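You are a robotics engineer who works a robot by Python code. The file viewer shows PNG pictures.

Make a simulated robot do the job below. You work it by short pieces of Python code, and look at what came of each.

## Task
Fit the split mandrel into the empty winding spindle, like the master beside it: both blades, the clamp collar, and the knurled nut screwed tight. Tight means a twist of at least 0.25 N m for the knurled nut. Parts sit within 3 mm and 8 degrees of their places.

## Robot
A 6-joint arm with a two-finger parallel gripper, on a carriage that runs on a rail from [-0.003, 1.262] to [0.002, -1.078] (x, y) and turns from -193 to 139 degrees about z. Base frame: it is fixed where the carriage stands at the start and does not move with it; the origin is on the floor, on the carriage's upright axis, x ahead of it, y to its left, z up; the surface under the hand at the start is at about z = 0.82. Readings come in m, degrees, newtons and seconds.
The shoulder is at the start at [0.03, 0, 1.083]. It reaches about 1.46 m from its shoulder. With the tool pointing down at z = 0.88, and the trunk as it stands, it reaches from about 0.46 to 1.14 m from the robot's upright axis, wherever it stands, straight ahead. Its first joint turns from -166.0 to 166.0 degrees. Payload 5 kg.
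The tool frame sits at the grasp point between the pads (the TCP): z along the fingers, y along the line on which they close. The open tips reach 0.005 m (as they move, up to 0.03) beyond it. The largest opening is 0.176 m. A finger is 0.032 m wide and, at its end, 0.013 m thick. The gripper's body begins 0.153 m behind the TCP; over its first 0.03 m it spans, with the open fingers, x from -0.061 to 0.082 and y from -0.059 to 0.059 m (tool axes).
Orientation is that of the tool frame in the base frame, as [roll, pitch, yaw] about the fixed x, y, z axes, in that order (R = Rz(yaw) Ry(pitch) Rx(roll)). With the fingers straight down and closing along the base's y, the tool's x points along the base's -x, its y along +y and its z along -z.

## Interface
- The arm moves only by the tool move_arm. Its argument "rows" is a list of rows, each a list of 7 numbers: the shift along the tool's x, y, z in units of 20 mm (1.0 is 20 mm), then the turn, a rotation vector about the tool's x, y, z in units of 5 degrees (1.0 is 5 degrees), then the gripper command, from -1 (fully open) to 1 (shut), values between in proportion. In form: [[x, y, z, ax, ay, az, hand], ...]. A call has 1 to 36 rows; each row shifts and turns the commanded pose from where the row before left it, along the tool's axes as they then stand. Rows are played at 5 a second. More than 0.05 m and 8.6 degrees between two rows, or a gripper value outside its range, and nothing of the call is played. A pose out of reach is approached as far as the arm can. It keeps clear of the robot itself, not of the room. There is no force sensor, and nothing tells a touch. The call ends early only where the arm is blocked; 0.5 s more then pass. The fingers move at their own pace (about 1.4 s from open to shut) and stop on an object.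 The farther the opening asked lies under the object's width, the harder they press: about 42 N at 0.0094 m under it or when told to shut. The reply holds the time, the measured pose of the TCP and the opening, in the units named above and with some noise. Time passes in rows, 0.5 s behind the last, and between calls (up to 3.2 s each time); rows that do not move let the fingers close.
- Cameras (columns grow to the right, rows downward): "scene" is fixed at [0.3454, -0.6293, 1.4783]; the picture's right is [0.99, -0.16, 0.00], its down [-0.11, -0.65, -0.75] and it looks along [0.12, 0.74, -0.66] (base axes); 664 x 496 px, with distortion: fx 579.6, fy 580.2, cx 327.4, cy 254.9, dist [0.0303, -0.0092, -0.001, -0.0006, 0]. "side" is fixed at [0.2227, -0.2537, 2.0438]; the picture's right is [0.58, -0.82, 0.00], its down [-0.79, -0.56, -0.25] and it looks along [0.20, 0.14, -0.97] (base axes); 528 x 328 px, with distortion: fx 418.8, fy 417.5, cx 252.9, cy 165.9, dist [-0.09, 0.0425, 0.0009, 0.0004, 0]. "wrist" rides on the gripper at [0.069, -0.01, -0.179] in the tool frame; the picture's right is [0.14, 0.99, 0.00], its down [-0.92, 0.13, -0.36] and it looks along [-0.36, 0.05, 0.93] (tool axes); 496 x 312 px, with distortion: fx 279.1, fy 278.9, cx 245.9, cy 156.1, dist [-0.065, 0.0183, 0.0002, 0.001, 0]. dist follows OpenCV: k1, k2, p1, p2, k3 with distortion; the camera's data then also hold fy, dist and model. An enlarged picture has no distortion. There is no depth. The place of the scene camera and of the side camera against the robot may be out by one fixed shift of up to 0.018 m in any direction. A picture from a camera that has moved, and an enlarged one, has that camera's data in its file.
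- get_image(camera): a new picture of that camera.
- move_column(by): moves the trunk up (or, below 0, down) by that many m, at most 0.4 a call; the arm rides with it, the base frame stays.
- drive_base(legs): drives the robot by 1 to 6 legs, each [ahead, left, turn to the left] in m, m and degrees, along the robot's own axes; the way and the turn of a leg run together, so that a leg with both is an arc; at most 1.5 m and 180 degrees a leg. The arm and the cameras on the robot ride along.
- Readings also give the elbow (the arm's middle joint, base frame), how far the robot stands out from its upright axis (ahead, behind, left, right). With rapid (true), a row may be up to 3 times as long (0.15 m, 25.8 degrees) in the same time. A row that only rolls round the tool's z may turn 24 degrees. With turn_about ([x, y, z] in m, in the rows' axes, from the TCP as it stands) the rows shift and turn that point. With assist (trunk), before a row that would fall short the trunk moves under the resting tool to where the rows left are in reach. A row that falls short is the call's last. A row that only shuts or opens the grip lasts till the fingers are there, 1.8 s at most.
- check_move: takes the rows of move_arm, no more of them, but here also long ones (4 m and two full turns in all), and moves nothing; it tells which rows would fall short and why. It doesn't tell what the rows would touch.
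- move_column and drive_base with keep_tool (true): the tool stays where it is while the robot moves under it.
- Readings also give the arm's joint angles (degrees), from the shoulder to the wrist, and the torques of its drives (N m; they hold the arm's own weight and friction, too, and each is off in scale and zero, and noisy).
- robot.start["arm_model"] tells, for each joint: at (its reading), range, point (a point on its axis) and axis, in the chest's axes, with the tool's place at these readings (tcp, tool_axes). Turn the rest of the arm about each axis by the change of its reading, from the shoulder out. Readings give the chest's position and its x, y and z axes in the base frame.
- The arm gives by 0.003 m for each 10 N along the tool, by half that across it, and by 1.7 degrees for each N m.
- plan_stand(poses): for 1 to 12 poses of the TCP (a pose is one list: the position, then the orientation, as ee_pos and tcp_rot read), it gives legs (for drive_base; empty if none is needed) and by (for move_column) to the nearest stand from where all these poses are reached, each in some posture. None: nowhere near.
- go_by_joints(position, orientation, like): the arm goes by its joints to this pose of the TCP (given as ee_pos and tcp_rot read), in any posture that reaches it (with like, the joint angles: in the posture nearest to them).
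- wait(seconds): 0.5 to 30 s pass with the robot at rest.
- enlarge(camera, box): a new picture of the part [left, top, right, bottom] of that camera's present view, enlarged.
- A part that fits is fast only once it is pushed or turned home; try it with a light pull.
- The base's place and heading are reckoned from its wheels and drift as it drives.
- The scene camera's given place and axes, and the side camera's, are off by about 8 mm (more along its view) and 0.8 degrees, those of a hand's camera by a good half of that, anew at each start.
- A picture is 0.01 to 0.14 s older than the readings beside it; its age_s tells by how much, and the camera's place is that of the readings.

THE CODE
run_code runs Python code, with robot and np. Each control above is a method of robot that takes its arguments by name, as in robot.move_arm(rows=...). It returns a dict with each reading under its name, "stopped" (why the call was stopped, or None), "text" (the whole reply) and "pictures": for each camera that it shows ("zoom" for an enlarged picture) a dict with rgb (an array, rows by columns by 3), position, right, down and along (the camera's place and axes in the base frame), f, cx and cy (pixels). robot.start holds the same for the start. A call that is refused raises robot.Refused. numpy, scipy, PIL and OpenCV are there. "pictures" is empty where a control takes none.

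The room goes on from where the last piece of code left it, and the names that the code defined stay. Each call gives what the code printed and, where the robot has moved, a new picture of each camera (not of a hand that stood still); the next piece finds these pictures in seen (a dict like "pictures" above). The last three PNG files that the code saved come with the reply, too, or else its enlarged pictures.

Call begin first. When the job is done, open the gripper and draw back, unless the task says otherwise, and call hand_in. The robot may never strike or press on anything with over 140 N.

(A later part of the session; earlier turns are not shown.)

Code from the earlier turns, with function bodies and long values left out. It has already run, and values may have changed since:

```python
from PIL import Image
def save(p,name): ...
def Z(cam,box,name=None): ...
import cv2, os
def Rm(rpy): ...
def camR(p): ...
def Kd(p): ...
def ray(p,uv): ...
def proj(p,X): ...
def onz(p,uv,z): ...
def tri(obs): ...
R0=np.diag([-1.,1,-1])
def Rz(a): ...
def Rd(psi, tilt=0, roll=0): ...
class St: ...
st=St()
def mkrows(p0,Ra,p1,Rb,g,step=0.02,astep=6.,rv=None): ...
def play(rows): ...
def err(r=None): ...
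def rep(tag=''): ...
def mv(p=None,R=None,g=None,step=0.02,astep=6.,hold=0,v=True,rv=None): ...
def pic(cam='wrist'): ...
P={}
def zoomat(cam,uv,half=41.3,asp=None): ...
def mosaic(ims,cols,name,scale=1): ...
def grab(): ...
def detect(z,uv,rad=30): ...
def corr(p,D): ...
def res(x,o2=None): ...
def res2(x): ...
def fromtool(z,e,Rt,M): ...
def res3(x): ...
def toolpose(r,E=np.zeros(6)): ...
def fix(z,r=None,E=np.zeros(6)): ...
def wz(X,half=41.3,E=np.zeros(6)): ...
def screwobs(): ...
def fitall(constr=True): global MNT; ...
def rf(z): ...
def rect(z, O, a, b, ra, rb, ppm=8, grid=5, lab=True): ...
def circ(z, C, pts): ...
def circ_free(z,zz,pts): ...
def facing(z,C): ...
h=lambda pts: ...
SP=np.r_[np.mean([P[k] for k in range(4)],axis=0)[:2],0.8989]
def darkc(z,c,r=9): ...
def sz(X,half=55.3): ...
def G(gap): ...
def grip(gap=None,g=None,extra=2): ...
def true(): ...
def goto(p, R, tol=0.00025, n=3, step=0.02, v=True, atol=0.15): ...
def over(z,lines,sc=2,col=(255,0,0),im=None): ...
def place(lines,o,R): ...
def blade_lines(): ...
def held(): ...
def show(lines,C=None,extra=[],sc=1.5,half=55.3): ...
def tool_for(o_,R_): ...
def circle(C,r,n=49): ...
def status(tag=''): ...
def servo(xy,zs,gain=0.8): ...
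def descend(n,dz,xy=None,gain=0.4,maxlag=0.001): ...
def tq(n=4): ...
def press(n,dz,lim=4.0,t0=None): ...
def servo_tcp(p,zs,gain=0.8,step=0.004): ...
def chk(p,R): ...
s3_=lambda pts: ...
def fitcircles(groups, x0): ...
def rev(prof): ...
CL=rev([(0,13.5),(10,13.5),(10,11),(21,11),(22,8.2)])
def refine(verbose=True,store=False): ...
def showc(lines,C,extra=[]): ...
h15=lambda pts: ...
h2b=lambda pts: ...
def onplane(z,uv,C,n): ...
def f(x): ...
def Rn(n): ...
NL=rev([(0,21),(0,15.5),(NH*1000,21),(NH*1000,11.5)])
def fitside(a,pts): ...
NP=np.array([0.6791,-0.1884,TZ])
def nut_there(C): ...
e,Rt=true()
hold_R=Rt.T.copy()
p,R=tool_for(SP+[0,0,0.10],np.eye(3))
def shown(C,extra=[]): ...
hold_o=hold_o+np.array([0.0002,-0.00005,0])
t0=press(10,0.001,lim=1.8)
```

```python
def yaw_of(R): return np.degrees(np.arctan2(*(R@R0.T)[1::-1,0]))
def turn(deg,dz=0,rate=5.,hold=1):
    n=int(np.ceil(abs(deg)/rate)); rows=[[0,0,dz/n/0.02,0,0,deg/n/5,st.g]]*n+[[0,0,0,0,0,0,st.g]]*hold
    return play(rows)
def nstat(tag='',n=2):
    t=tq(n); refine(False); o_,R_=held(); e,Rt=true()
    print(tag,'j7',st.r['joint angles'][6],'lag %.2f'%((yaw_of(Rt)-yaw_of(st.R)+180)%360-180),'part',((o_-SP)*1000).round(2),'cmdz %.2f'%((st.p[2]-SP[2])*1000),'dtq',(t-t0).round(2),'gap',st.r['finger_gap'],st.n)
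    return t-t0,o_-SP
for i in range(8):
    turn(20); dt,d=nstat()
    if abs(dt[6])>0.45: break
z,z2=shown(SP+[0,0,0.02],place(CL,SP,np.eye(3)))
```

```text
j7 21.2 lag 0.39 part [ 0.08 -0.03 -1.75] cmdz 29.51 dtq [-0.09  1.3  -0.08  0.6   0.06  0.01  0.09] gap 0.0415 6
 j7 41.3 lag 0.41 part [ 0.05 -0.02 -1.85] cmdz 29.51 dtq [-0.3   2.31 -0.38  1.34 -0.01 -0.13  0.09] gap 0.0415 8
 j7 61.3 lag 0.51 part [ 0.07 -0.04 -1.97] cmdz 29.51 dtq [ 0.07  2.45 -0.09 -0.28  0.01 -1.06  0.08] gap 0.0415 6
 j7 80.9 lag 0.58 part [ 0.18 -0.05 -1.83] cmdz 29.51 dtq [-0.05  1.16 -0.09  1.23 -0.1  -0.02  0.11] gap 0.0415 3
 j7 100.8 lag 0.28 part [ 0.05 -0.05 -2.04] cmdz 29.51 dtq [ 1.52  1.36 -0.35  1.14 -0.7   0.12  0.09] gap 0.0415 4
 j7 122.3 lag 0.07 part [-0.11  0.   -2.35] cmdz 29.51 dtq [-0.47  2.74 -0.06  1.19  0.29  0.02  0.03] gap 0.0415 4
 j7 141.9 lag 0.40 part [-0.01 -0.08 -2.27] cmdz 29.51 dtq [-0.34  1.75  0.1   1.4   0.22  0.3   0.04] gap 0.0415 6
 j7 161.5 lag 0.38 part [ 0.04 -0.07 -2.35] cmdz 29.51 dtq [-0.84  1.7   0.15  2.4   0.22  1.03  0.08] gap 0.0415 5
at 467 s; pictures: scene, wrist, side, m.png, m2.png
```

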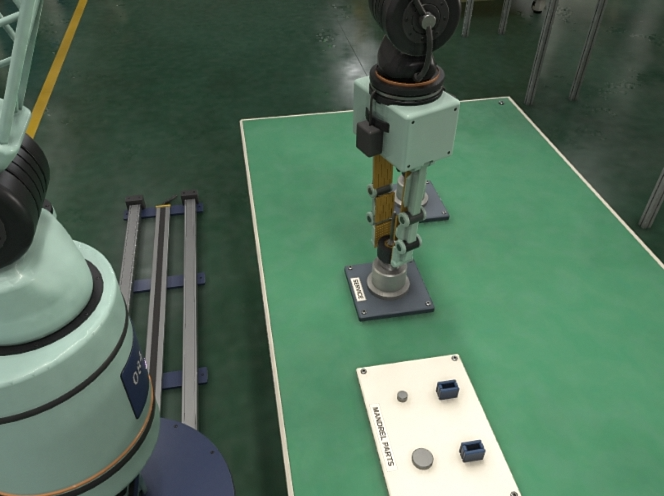

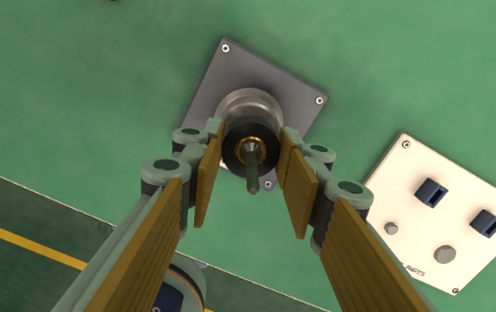

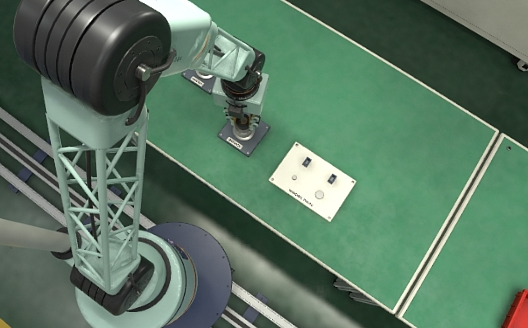

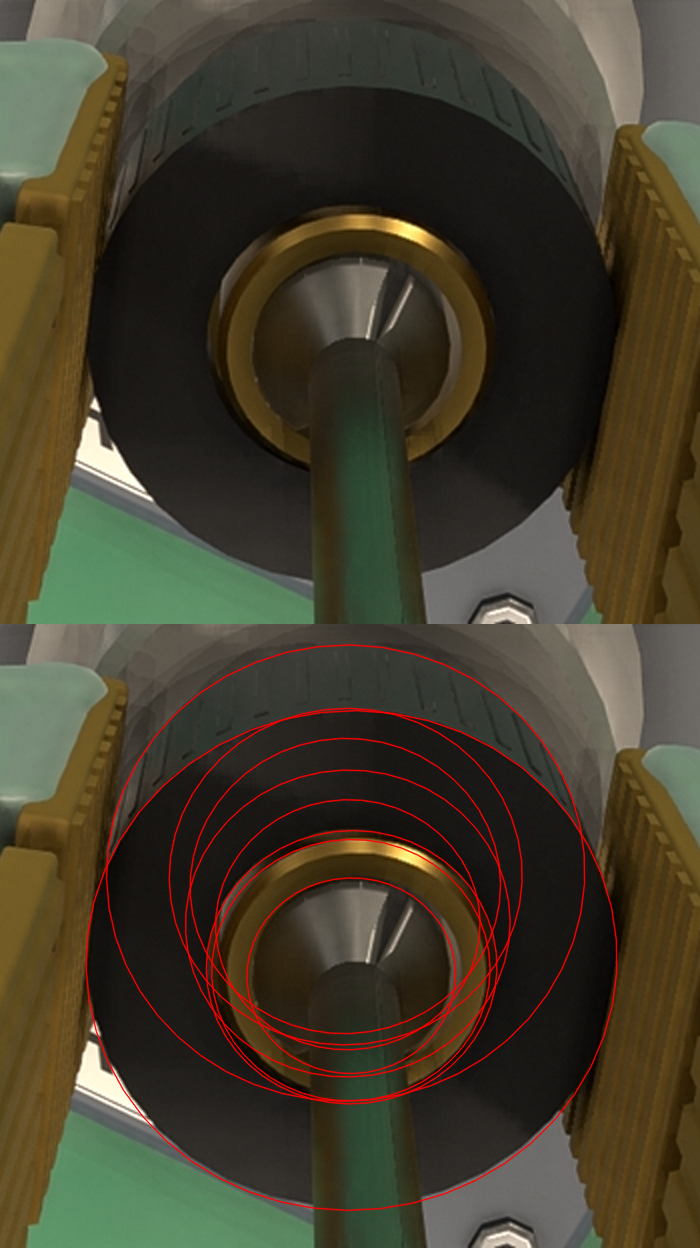

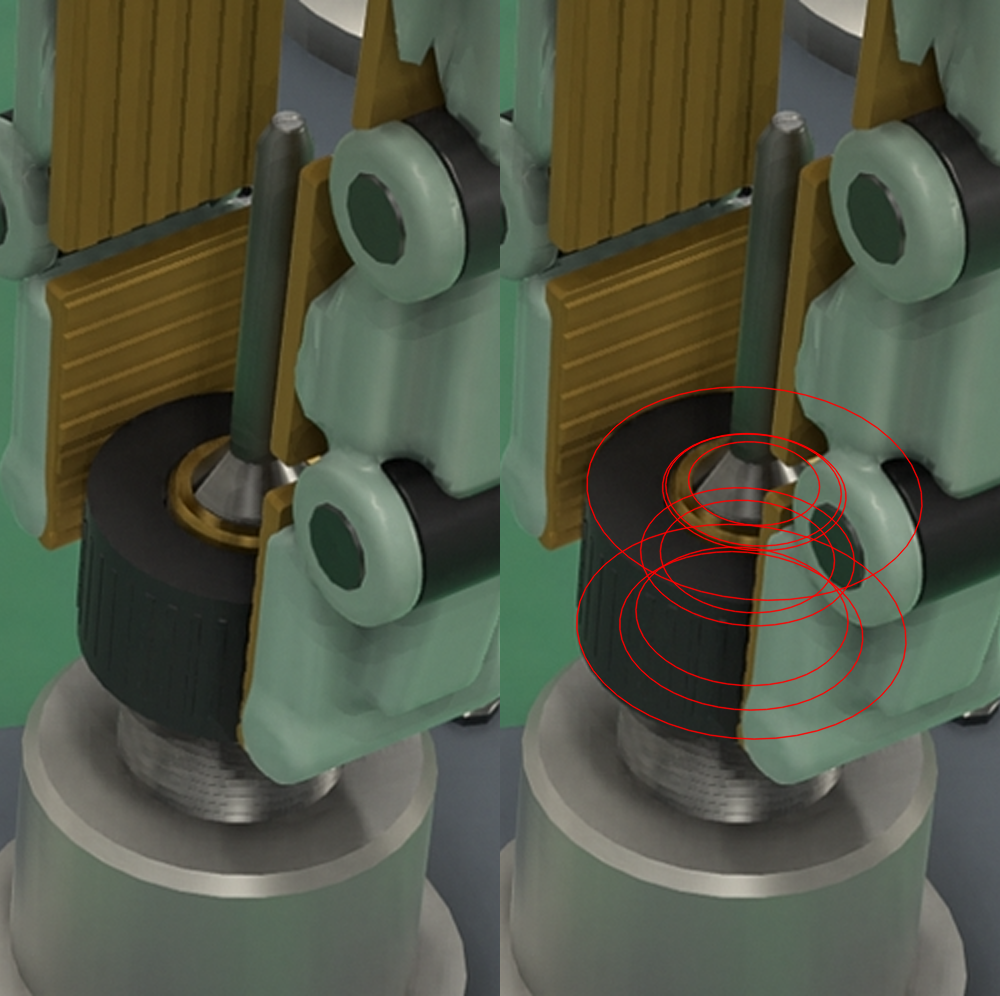

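```python
theta=160.
def nutz(): return -0.00166-0.0015*theta/360
def regrip(gap=0.038):
    zc=SP[2]+nutz()+0.0332
    mv([st.p[0],st.p[1],zc],step=0.001,v=False)
    grip(0.06,extra=1)
    j7=st.r['joint angles'][6]
    turn(-160-j7,rate=12.,hold=2)
    refine(False); e,Rt=true(); print('open, tcp-axis',((e-SP)*1000).round(2),'j7',st.r['joint angles'][6],st.n)
    grip(0.047,extra=0); grip(gap,extra=3)
    refine(False); e,Rt=true()
    global hold_o,hold_R
    hold_o=Rt.T@(SP+[0,0,nutz()]-e); hold_R=Rt.T.copy(); print('hold',(hold_o*1000).round(2),st.r['finger_gap'])
def stroke(total=320,step=20,lim=0.28):
    global theta
    done=0
    while done<total:
        r=turn(step,dz=0.0015*step/360,hold=0); done+=step; theta+=step
        t7=r['joint torques'][6]-t0[6]
        if t7>lim:
            t7=(tq(3)-t0)[6]
            if t7>lim: print('torque',t7,'at',theta); return True
        if done%80==0: nstat('th %d exp %.2f'%(theta,nutz()*1000))
    return False
regrip(); stroke()
z,z2=shown(SP+[0,0,0.02],place(CL,SP,np.eye(3)))
```

```text
open, tcp-axis [ 0.58  0.79 32.45] j7 -159.8 6
hold [-0.49  0.16 34.68] 0.042
th 240 exp -2.66 j7 -79.2 lag 0.12 part [ 0.22  0.42 -2.72] cmdz 30.54 dtq [-0.67  0.71  0.37  2.45  0.26  1.32  0.06] gap 0.0416 3
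th 320 exp -2.99 j7 0.8 lag 0.29 part [ 0.54 -0.01 -2.43] cmdz 30.21 dtq [-1.26 -0.62  0.11  1.43  0.23  1.19 -0.01] gap 0.0416 6
th 400 exp -3.33 j7 80.5 lag 0.49 part [-0.   -0.57 -2.37] cmdz 29.87 dtq [ 1.26  0.52  0.02  2.33 -0.47  1.37 -0.06] gap 0.04 3
th 480 exp -3.66 j7 160.5 lag 0.37 part [-0.43 -0.23 -2.67] cmdz 29.54 dtq [-1.12  0.34 -0.08  2.1   0.19  1.15  0.01] gap 0.04 5
at 502 s; pictures: scene, wrist, side, m.png, m2.png
```

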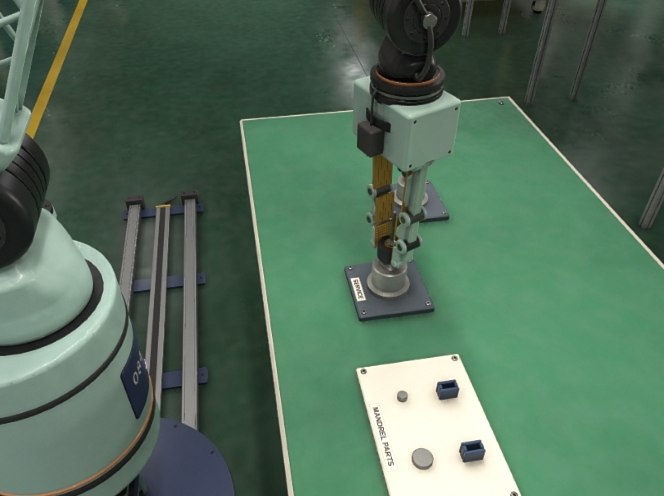

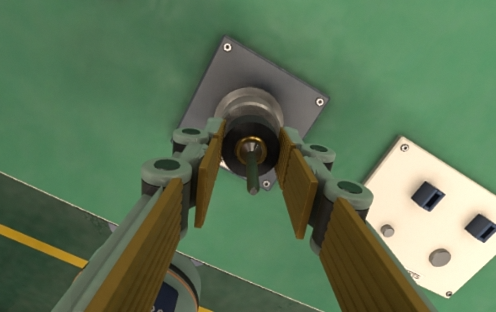

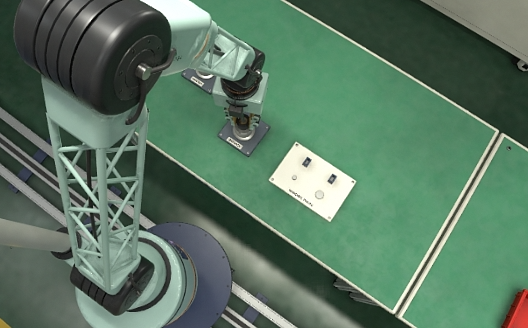

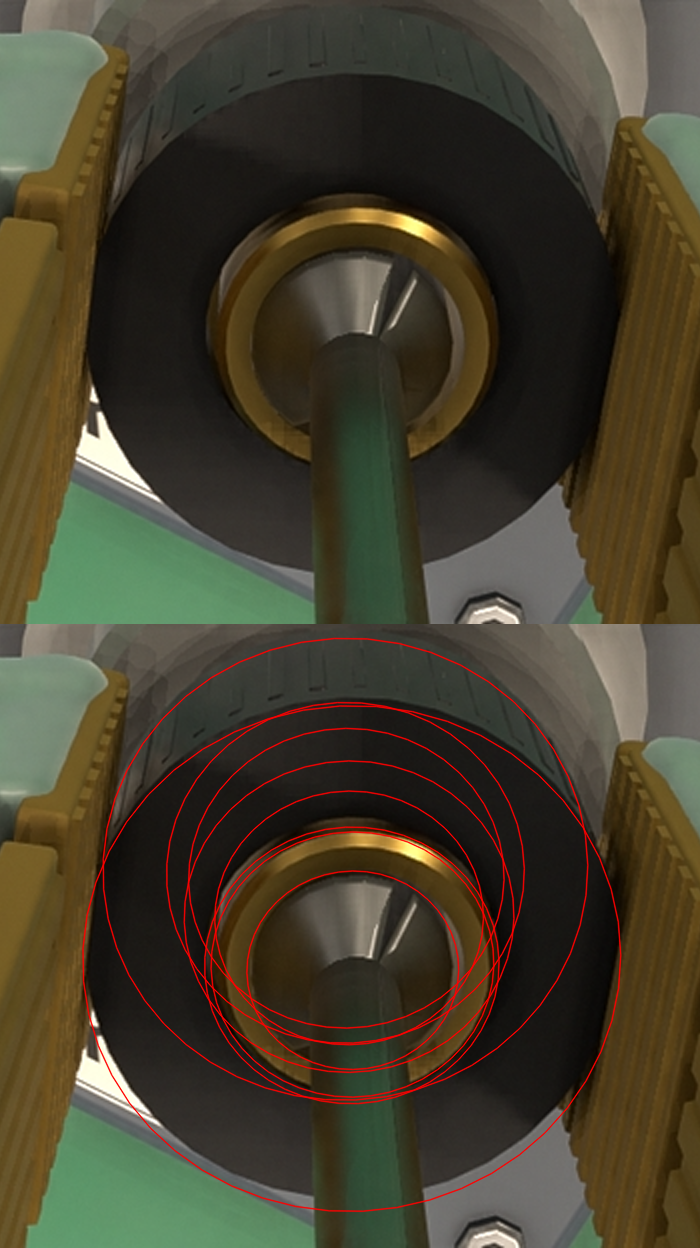

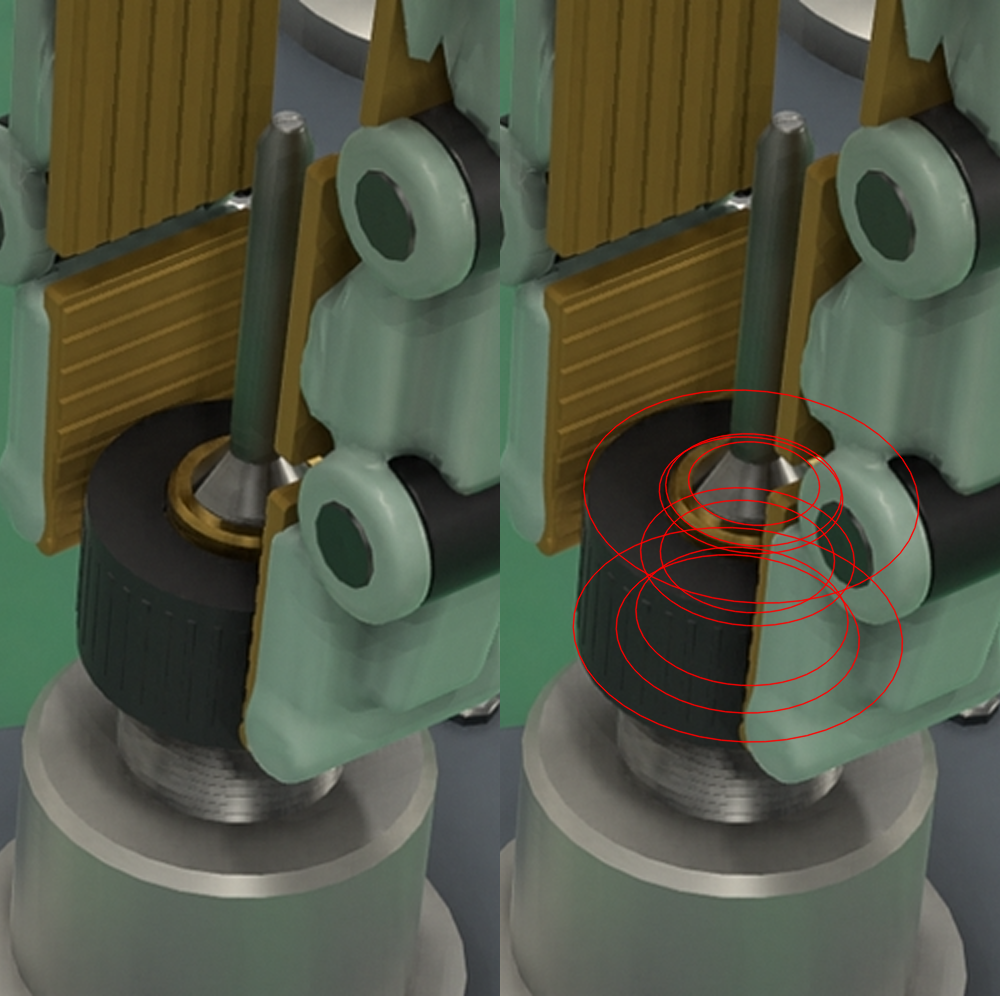

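```python
def regrip(gap=0.037,name=None):
    global hold_o,hold_R
    zc=SP[2]+nutz()+0.0330
    mv([st.p[0],st.p[1],zc],step=0.001,v=False)
    grip(0.06,extra=1)
    j7=st.r['joint angles'][6]
    turn(90-j7,rate=12.,hold=1)
    z2=sz(SP+[0,0,0.02]); nims.append(over(z2,place(NL,SP+[0,0,nutz()],np.eye(3)),sc=2)[330:860,440:890])
    turn(-160-90,rate=12.,hold=2)
    for k in range(2):
        refine(False); e,Rt=true(); d=(e-SP); print('open, tcp-axis',(d*1000).round(2),'j7',st.r['joint angles'][6],st.n)
        if k==0: mv(st.p+np.r_[-d[:2]*0.6,0],hold=2,v=False)
    grip(0.047,extra=0); grip(gap,extra=3)
    refine(False); e,Rt=true()
    hold_o=Rt.T@(SP+[0,0,nutz()]-e); hold_R=Rt.T.copy(); print('hold',(hold_o*1000).round(2),st.r['finger_gap'])
nims=[]
for k in range(2):
    regrip()
    if stroke(): break
mosaic(nims,2,'m3.png')
z,z2=shown(SP+[0,0,0.02],place(CL,SP,np.eye(3)))
```

```text
open, tcp-axis [-0.58  0.24 31.6 ] j7 -160.0 6
open, tcp-axis [ 0.38  0.15 31.6 ] j7 -159.8 6
hold [-0.59  0.12 35.2 ] 0.0417
th 560 exp -3.99 j7 -79.5 lag 0.24 part [ 0.06  0.2  -3.7 ] cmdz 29.01 dtq [-2.81 -1.18  0.18 -0.98  0.95 -0.36  0.11] gap 0.0417 3
th 640 exp -4.33 j7 0.2 lag 0.23 part [ 0.51 -0.08 -3.4 ] cmdz 28.67 dtq [-0.08 -1.47 -0.13 -1.51 -0.05 -1.06  0.11] gap 0.0417 6
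th 720 exp -4.66 j7 80.7 lag 0.12 part [ 0.1  -0.67 -3.11] cmdz 28.34 dtq [-0.52 -1.56 -0.4  -0.43  0.56 -0.26  0.06] gap 0.0415 3
th 800 exp -4.99 j7 160.0 lag 0.30 part [-0.58 -0.24 -3.04] cmdz 28.01 dtq [-0.39 -2.5   0.12 -0.95  0.02 -0.06 -0.01] gap 0.0409 5
open, tcp-axis [ 0.16 -0.02 31.74] j7 -160.6 6
open, tcp-axis [ 0.18  0.06 31.73] j7 -160.3 6
hold [-0.3   0.17 36.7 ] 0.0419
torque 0.6791666666666667 at 880.0
at 554 s; pictures: scene, wrist, side, m3.png, m.png, m2.png
```

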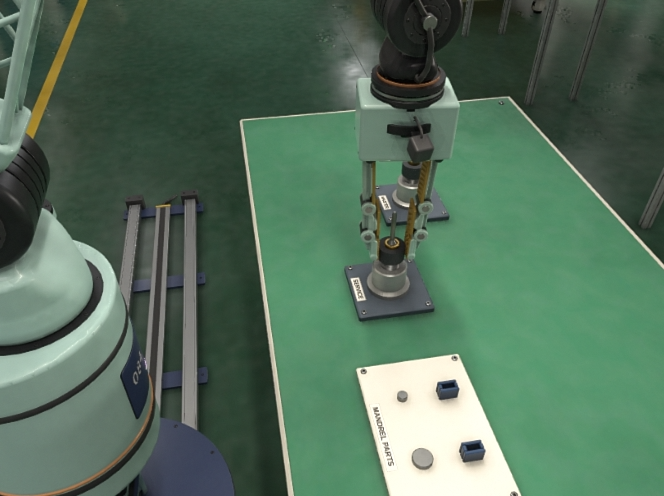

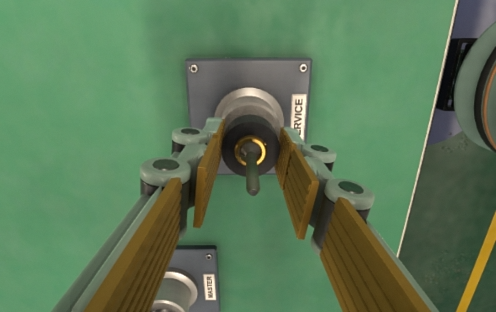

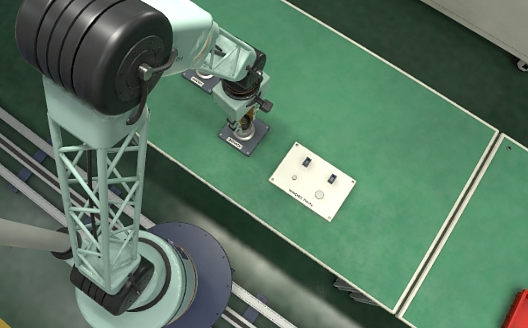

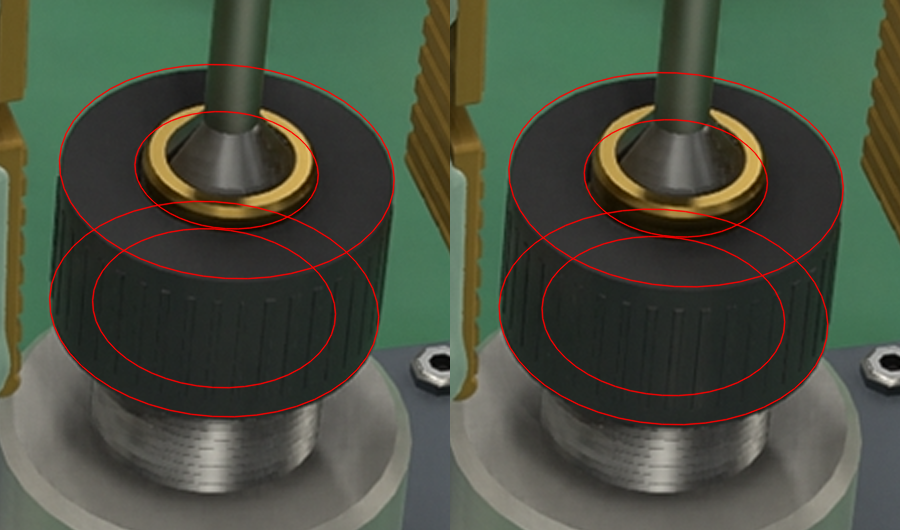

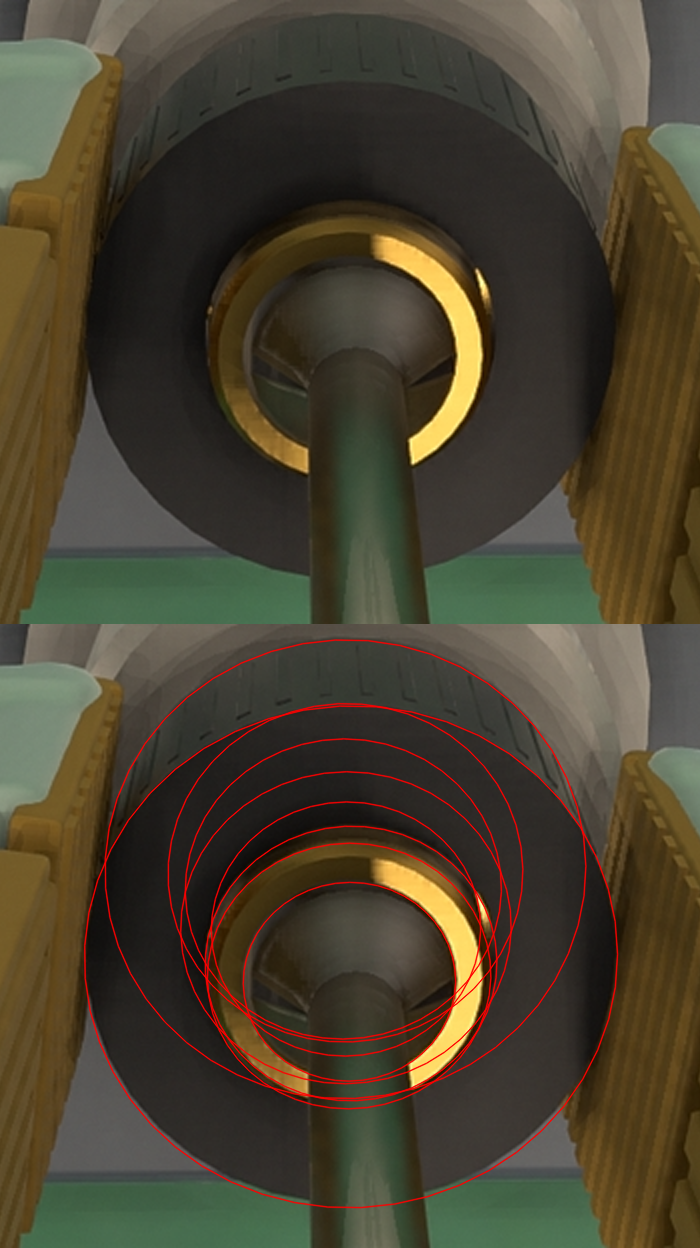

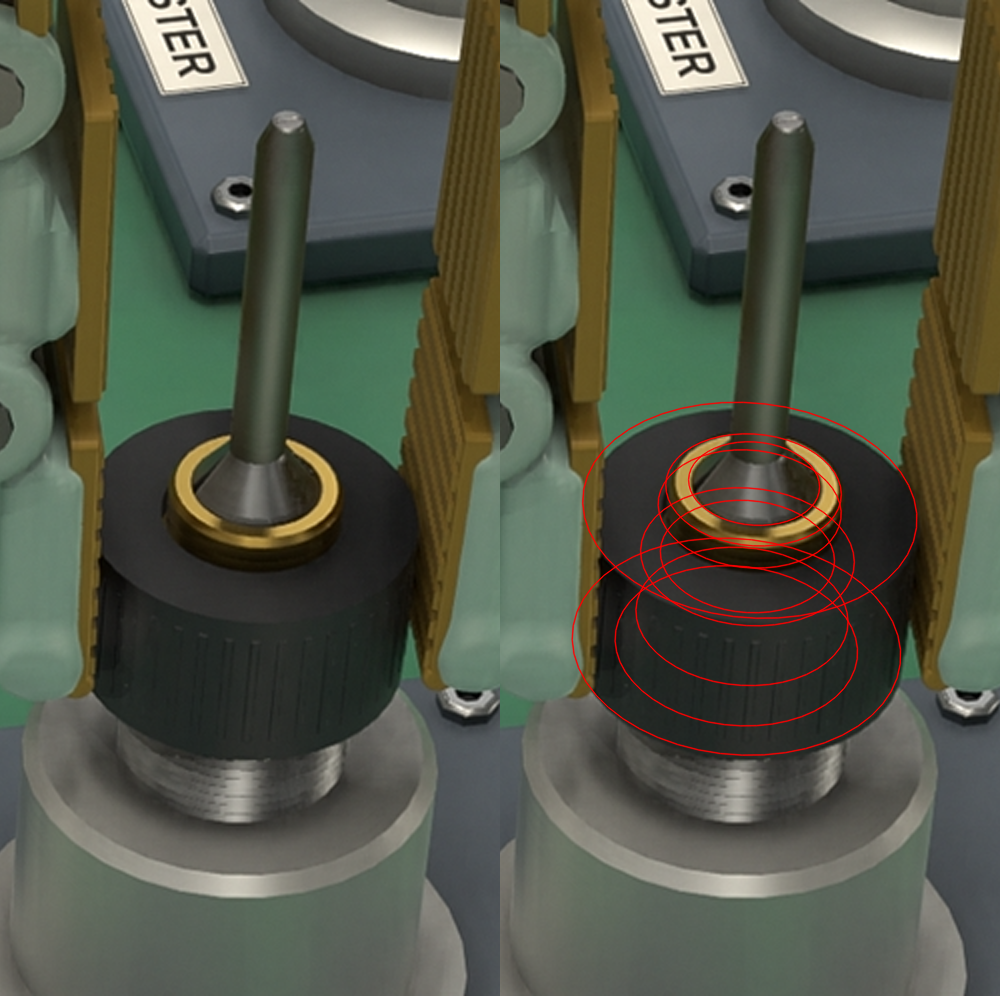

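```python
nstat('now',n=6)
grip(0.06,extra=2); print('open',tq(6)-t0)
MP=np.r_[np.mean([P[k] for k in range(8,12)],axis=0)[:2],SP[2]]; print(MP)
e,Rt=true()
mv(st.p+[0,0,0.1],step=0.008,v=False); mv([0.60,-0.03,1.08],v=False,hold=2)
zs=sz(SP+[0,0,0.03]); zm=sz(MP+[0,0,0.03])
def full(C,nz): return place(NL,C+[0,0,nz],np.eye(3))[:1]+place(NL,C+[0,0,nz],np.eye(3))[2:]+place(CL,C,np.eye(3))[3:]+[circle(C+[0,0,0.0787],0.0019),circle(C+[0,0,-0.022],0.015)]
Image.fromarray(np.hstack([over(zs,full(SP,-0.0053),sc=3)[200:1300,700:1300],over(zm,full(MP,-0.0053),sc=3)[200:1300,700:1300]])).save('m.png')
```

```text
now j7 -80.6 lag 0.21 part [ 0.15  0.09 -5.11] cmdz 27.67 dtq [ 0.13 -1.06  0.02 -1.36 -0.1  -1.01  0.03] gap 0.0418 3
open [-0.505   0.2592 -0.2167  0.5208  0.0933  0.1025  0.0308]
[0.6491 0.2331 0.8989]
at 566 s; pictures: scene, wrist, side, m.png
```

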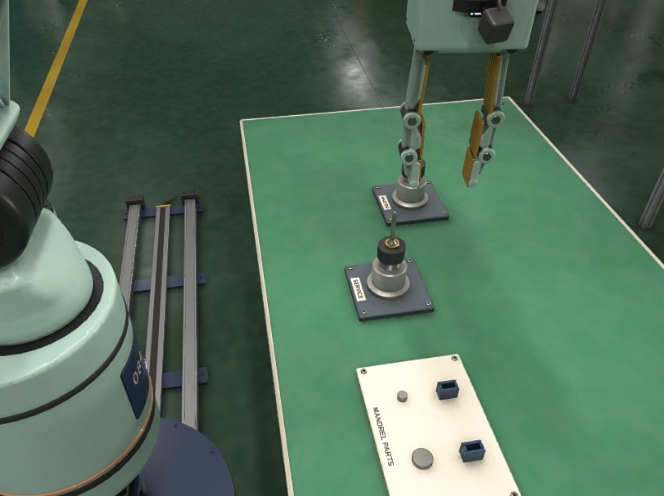

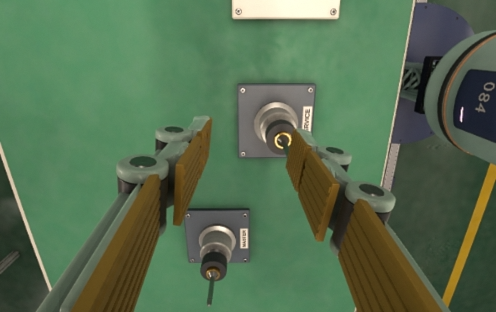

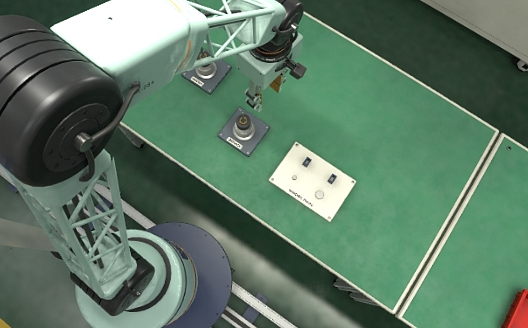

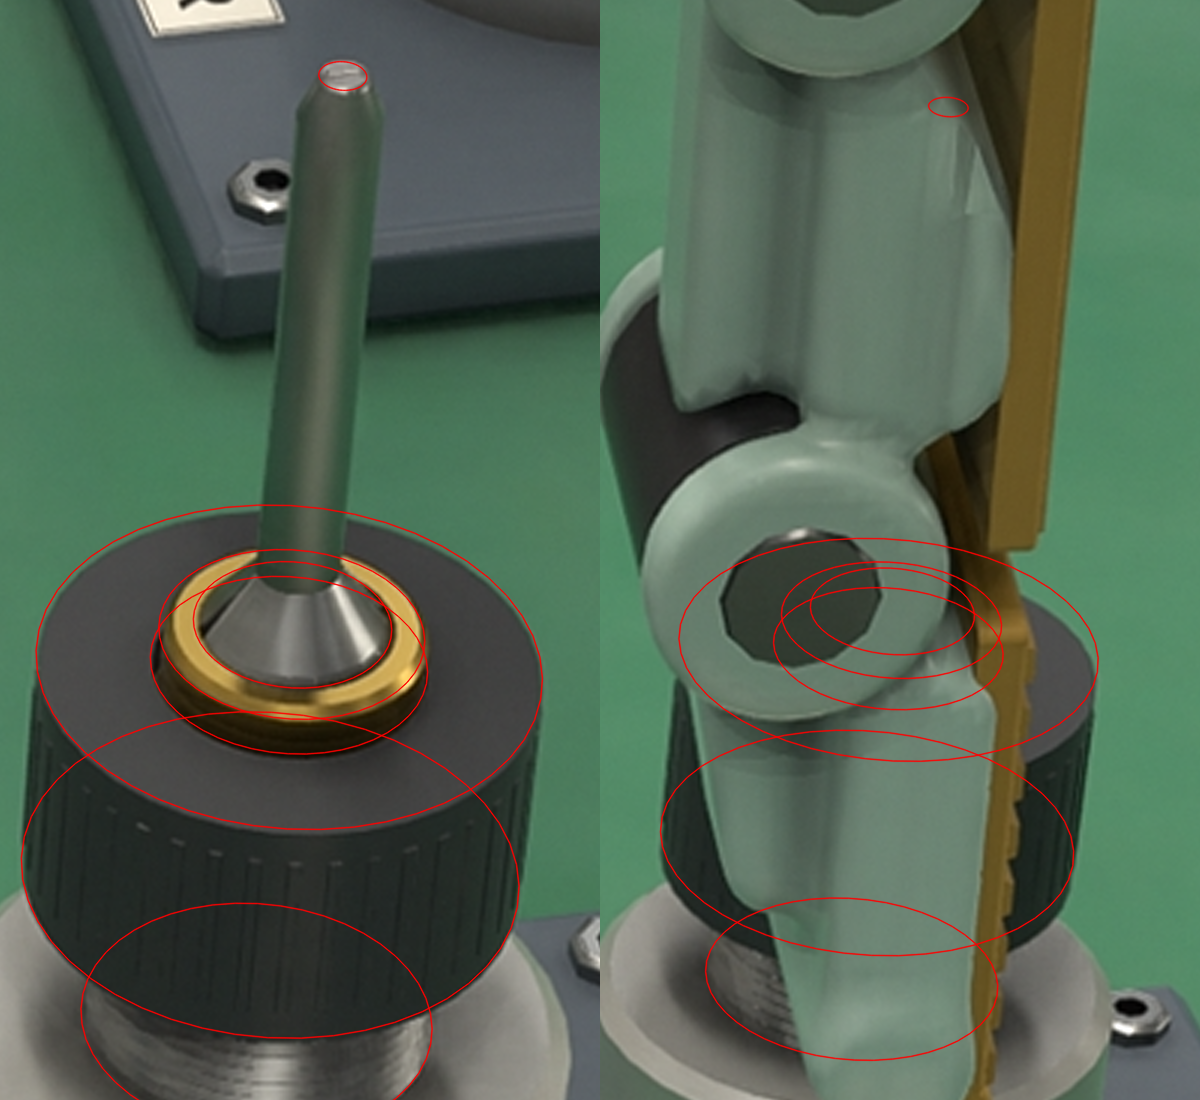

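```python
mv([0.70,-0.03,1.08],v=False,hold=2)
zm=sz(MP+[0,0,0.03])
Image.fromarray(np.hstack([over(zs,full(SP,-0.0055),sc=3)[200:1400,700:1300],over(zm,full(MP,-0.0055),sc=3)[200:1400,700:1300]])).save('m.png')
```

```text
at 568 s; pictures: scene, wrist, side, m.png
```

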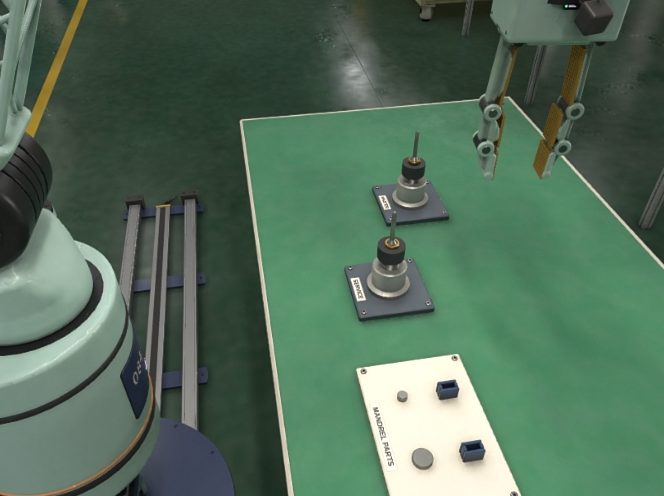

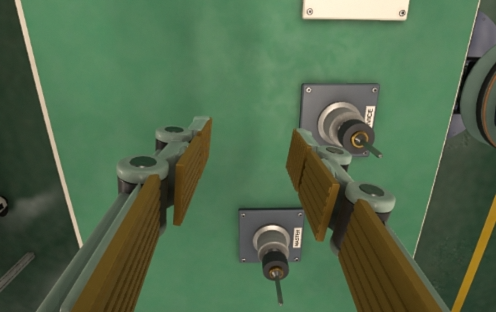

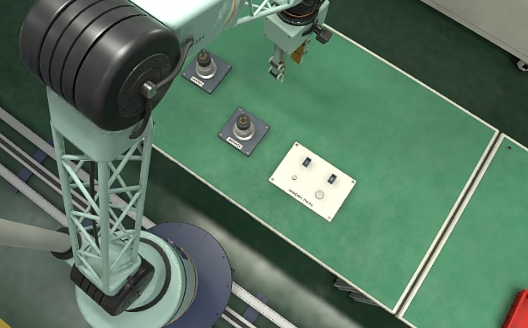

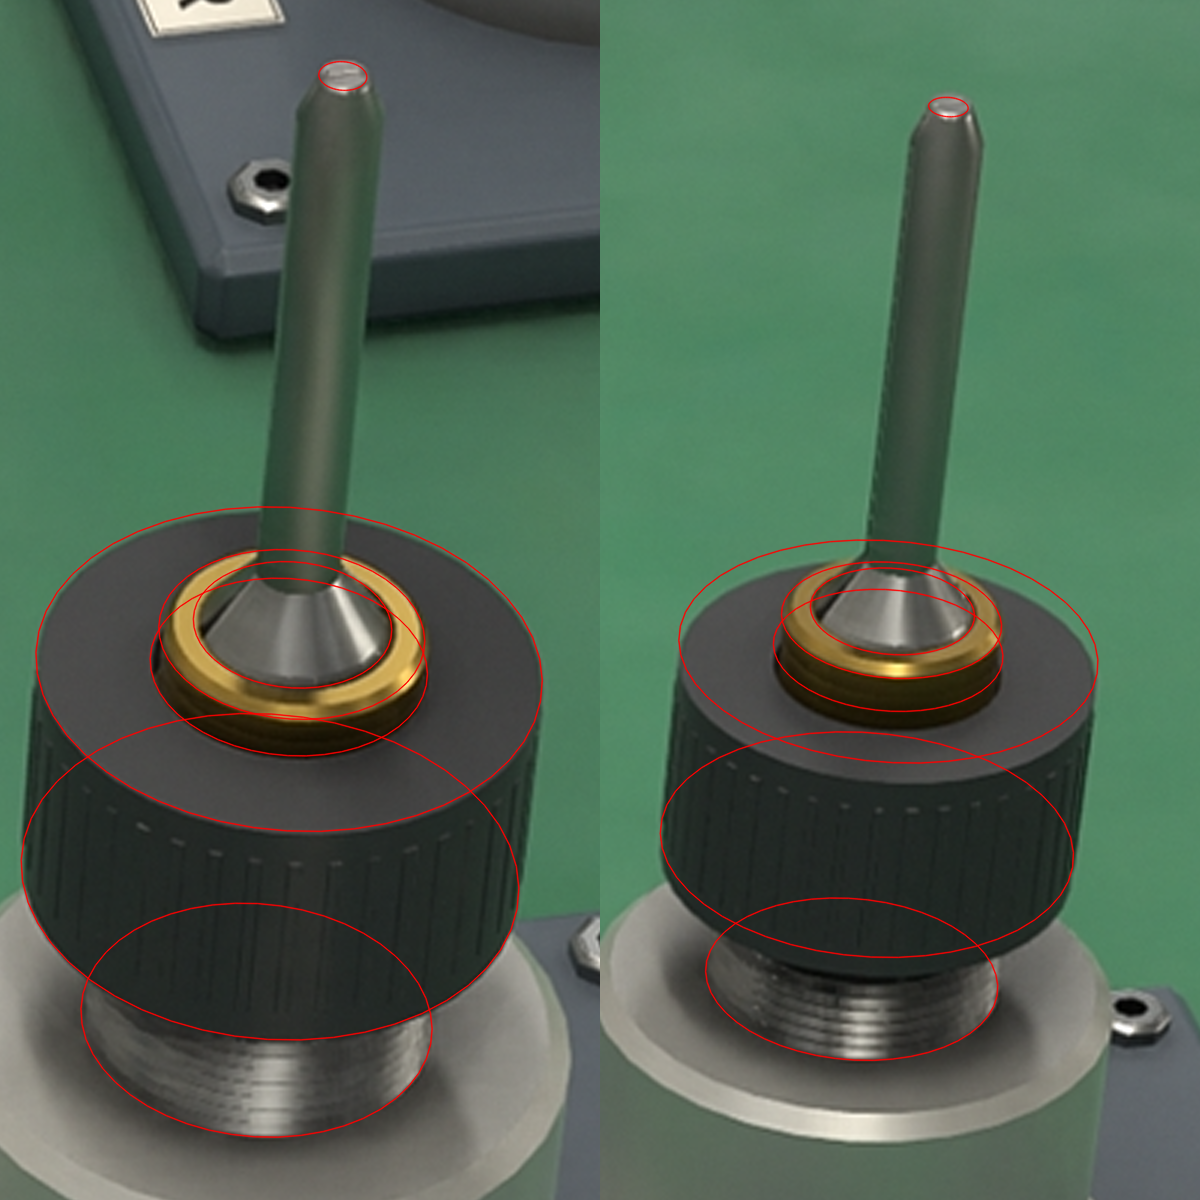

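```python
theta=(5.55-1.66)/1.5*360
turn(-160-st.r['joint angles'][6]+3,rate=12.)
e=np.array(st.r['ee_pos']); mv(st.p+(SP+[0,0,0.14]-e),hold=2,v=False); refine()
zt=SP[2]+nutz()+0.0335
servo_tcp(SP,[1.01,0.98,0.95,0.935,zt+0.002,zt],gain=0.6,step=0.006)
rep(); tb=tq(8); print(tb)
def knurl():
    z=wz(SP+[0,0,nutz()+0.015],half=41.3,E=st.E); e,Rt=true()
    a=np.radians(np.arange(-50,50,0.1)); out=0
    g=cv2.cvtColor(z['rgb'],cv2.COLOR_RGB2GRAY).astype(np.float32); rows=[]
    for hh in np.linspace(0.022,0.001,60):
        X=SP+[0,0,nutz()+hh]+0.0211*(np.cos(a)[:,None]*Rt[:,0]+np.sin(a)[:,None]*Rt[:,1]); uv=proj(z,X).astype(np.float32)
        rows.append(cv2.remap(g,uv[None,:,0],uv[None,:,1],cv2.INTER_CUBIC)[0])
    return np.array(rows)
grip(0.047,extra=0); grip(0.033,extra=3); refine(); e,Rt=true(); hold_o=Rt.T@(SP+[0,0,nutz()]-e); hold_R=Rt.T.copy(); print(hold_o*1000,tq(4)-tb)
K=[knurl()]
for i in range(6):
    r=turn(2,rate=2,hold=0); t1=r['joint torques'][6]-tb[6]
    T=[robot.wait(seconds=0.5) for k in range(4)]; st.r=T[-1]
    print(i,'j7',r['joint angles'][6],[x['joint angles'][6] for x in T],'t7 %.2f'%t1,[round(x['joint torques'][6]-tb[6],2) for x in T])
    refine(False); K.append(knurl())
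    if np.mean([x['joint torques'][6]-tb[6] for x in T])>1.0: break
def kim(K):
    M=np.vstack([np.vstack([k-cv2.GaussianBlur(k,(0,0),20),np.zeros((3,1000))+30]) for k in K]); return np.clip(M*10+128,0,255).astype(np.uint8)
Image.fromarray(kim(K)).save('m.png')
```

```text
refine [0, 1, 2, 3, 4, 5, 8, 9, 10, 11] [-0.13 -0.74 -0.09] [0.01 0.04 0.04] cost 8.4
tcp [0.5504 0.0124 1.0112] [ 0.62 -0.81] [-0.02  0.01  0.15]
tcp [0.5495 0.0127 0.9785] [-0.27 -0.53] [-0.    0.04  0.16]
tcp [0.5486 0.0134 0.9513] [-1.09  0.16] [-0.03  0.04  0.15]
tcp [0.5496 0.0132 0.9339] [-0.16  0.05] [-0.01  0.03  0.13]
tcp [0.5501 0.0132 0.9285] [0.35 0.03] [0.   0.03 0.14]
tcp [0.5499 0.0132 0.9269] [ 0.15 -0.03] [0.   0.04 0.14]
 pos [0.55, 0.0127, 0.9271] err [-4.6  0.4  3.7] [ 0.09 -0.04  0.3 ] gap 0.0606 j [-1.5, 21.9, 0.0, 133.6, -0.1, 24.5, -152.9] tq [0.31, -31.87, 2.47, -6.77, -0.1, 0.6, 0.07]
[  0.7475 -32.1663   2.5037  -6.7787  -0.065    0.4925   0.0838]
 refine [1, 2, 3, 4, 5, 8, 10] [-0.17  0.44 -0.17] [-0.09  0.08 -0.07] cost 8.3
[-0.1322  0.1001 33.6774] [ 0.325   0.2488 -0.1337 -0.0438 -0.0225 -0.0425 -0.0287]
0 j7 -151.3 [-151.3, -151.3, -151.3, -151.3] t7 0.08 [np.float64(-0.02), np.float64(0.05), np.float64(0.02), np.float64(0.04)]
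1 j7 -149.3 [-149.3, -149.3, -149.3, -149.2] t7 -0.17 [np.float64(0.06), np.float64(0.06), np.float64(0.02), np.float64(0.07)]
2 j7 -147.0 [-147.0, -147.0, -147.0, -147.0] t7 -0.06 [np.float64(0.09), np.float64(0.06), np.float64(-0.07), np.float64(0.1)]
3 j7 -145.0 [-144.9, -144.9, -144.9, -144.9] t7 -0.00 [np.float64(0.11), np.float64(0.08), np.float64(0.05), np.float64(0.06)]
4 j7 -142.9 [-142.8, -142.8, -142.8, -142.8] t7 -0.13 [np.float64(0.12), np.float64(0.05), np.float64(0.06), np.float64(-0.08)]
5 j7 -140.8 [-140.8, -140.7, -140.7, -140.6] t7 -0.16 [np.float64(0.1), np.float64(0.09), np.float64(0.16), np.float64(0.06)]
at 602 s; pictures: scene, wrist, side, m.png
```

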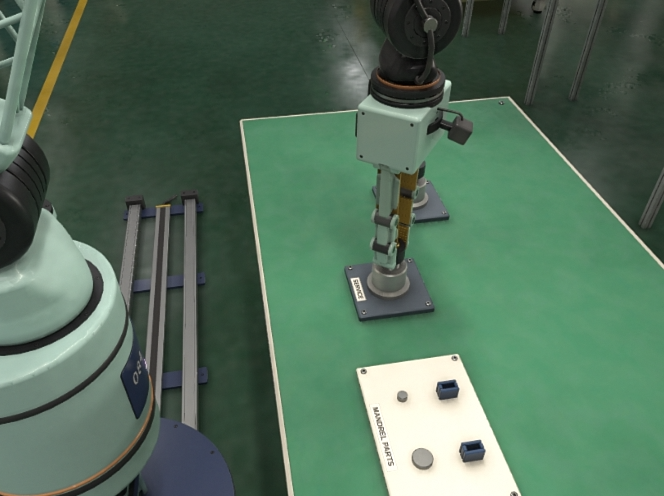

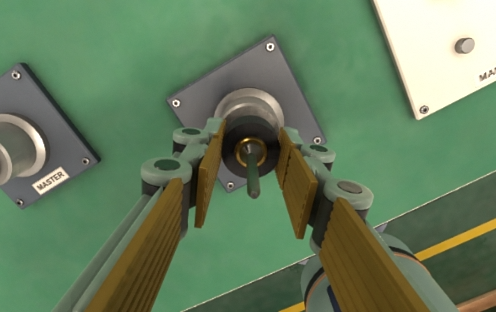

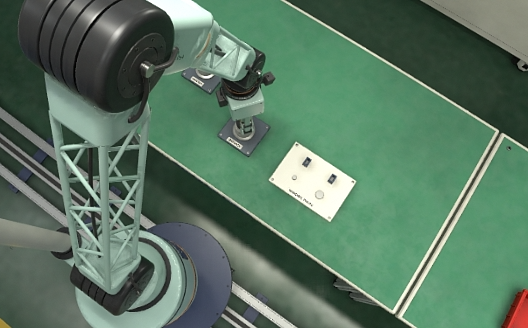

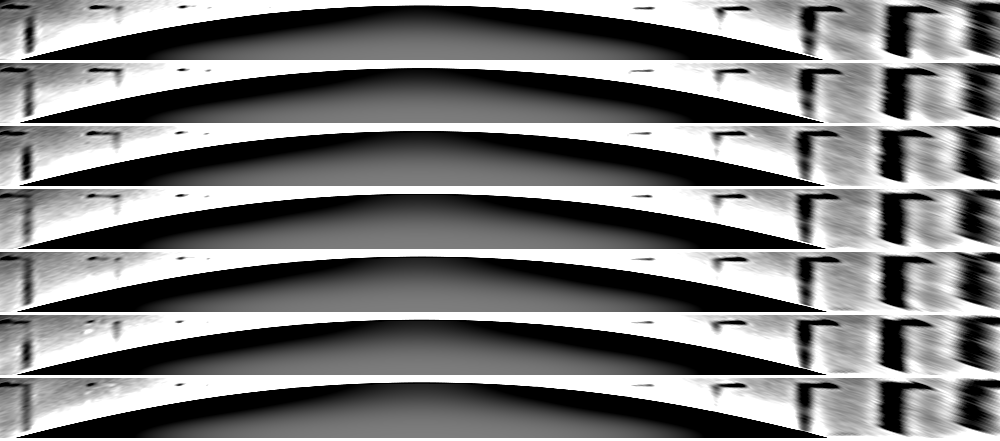

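```python
theta+=12
def knurl():
    e,Rt=true(); z=wz(SP+[0,0,nutz()+0.012]+Rt[:,0]*0.016,half=41.3,E=st.E)
    a=np.radians(np.arange(-50,50,0.1))
    g=cv2.cvtColor(z['rgb'],cv2.COLOR_RGB2GRAY).astype(np.float32); rows=[]
    for hh in np.linspace(0.022,0.001,50):
        X=SP+[0,0,nutz()+hh]+0.0211*(np.cos(a)[:,None]*Rt[:,0]+np.sin(a)[:,None]*Rt[:,1]); uv=proj(z,X).astype(np.float32)
        rows.append(cv2.remap(g,uv[None,:,0],uv[None,:,1],cv2.INTER_CUBIC)[0])
    return np.array(rows)
def stroke2(step=10,lim=0.35,jmax=160):
    global theta
    log=[]
    while st.r['joint angles'][6]+step<=jmax+2:
        r=turn(step,dz=0.0015*step/360,hold=1); theta+=step
        t7=r['joint torques'][6]-tb[6]; log.append(round(float(t7),2))
        if t7>lim:
            T=[robot.wait(seconds=0.5) for k in range(6)]; st.r=T[-1]; tt=[round(float(x['joint torques'][6]-tb[6]),2) for x in T]
            print(' at',theta,'z %.2f'%(nutz()*1000),'t7',round(t7,2),tt,r['joint angles'][6],[x['joint angles'][6] for x in T])
            if np.mean(tt[-3:])>lim: print(log); return True
        if len(log)%6==0:
            refine(False); K.append(knurl()); print(theta,'exp %.2f'%(nutz()*1000),'part',((held()[0]-SP)*1000).round(2),(np.array(r['joint torques'])-tb).round(2))
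    print(log); return False
K=[knurl()]
print(stroke2())
refine(False); K.append(knurl()); Image.fromarray(kim(K)).save('m3.png')
z2=sz(SP+[0,0,0.02]); Image.fromarray(over(z2,full(SP,nutz()),sc=2)[100:900,350:1000]).save('m2.png'); print(theta,nutz())
```

```text
at 955.6 z -5.64 t7 0.76 [0.06, -0.0, 0.04, -0.1, -0.04, -0.06] -130.1 [-130.4, -130.4, -130.4, -130.4, -130.4, -130.4]
1005.6 exp -5.85 part [ 0.07  0.26 -5.41] [ 0.14 -1.74  0.3  -1.32  0.56 -0.4  -0.82]
1065.6 exp -6.10 part [ 0.24  0.01 -5.74] [ 0.34 -2.65 -0.44 -1.5   0.01 -0.02 -0.11]
1125.6 exp -6.35 part [ 0.17 -0.21 -6.  ] [-0.93 -3.18 -0.   -2.01  0.56  0.03 -0.24]
 at 1145.6 z -6.43 t7 1.28 [0.06, -0.11, -0.08, -0.15, 0.2, -0.0] 59.2 [59.5, 59.5, 59.5, 59.5, 59.4, 59.4]
1185.6 exp -6.60 part [-0.09 -0.24 -6.18] [-0.19 -2.49  0.51 -1.53  0.01 -0.02 -0.05]
1245.6 exp -6.85 part [-0.33 -0.08 -6.3 ] [-0.15 -2.95 -0.74 -1.61 -0.11 -0.02  0.07]
[0.76, -0.27, -0.21, -0.17, 0.19, -0.82, 0.02, -0.17, 0.05, 0.09, -0.11, -0.11, -0.0, -0.01, -0.03, -0.15, -0.09, -0.24, -0.09, 1.28, -0.18, -0.02, -0.05, -0.05, -0.23, 0.08, 0.03, -0.17, 0.02, 0.07]
False
1245.6 -0.006849999999999999
at 631 s; pictures: scene, wrist, side, m3.png, m2.png
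```

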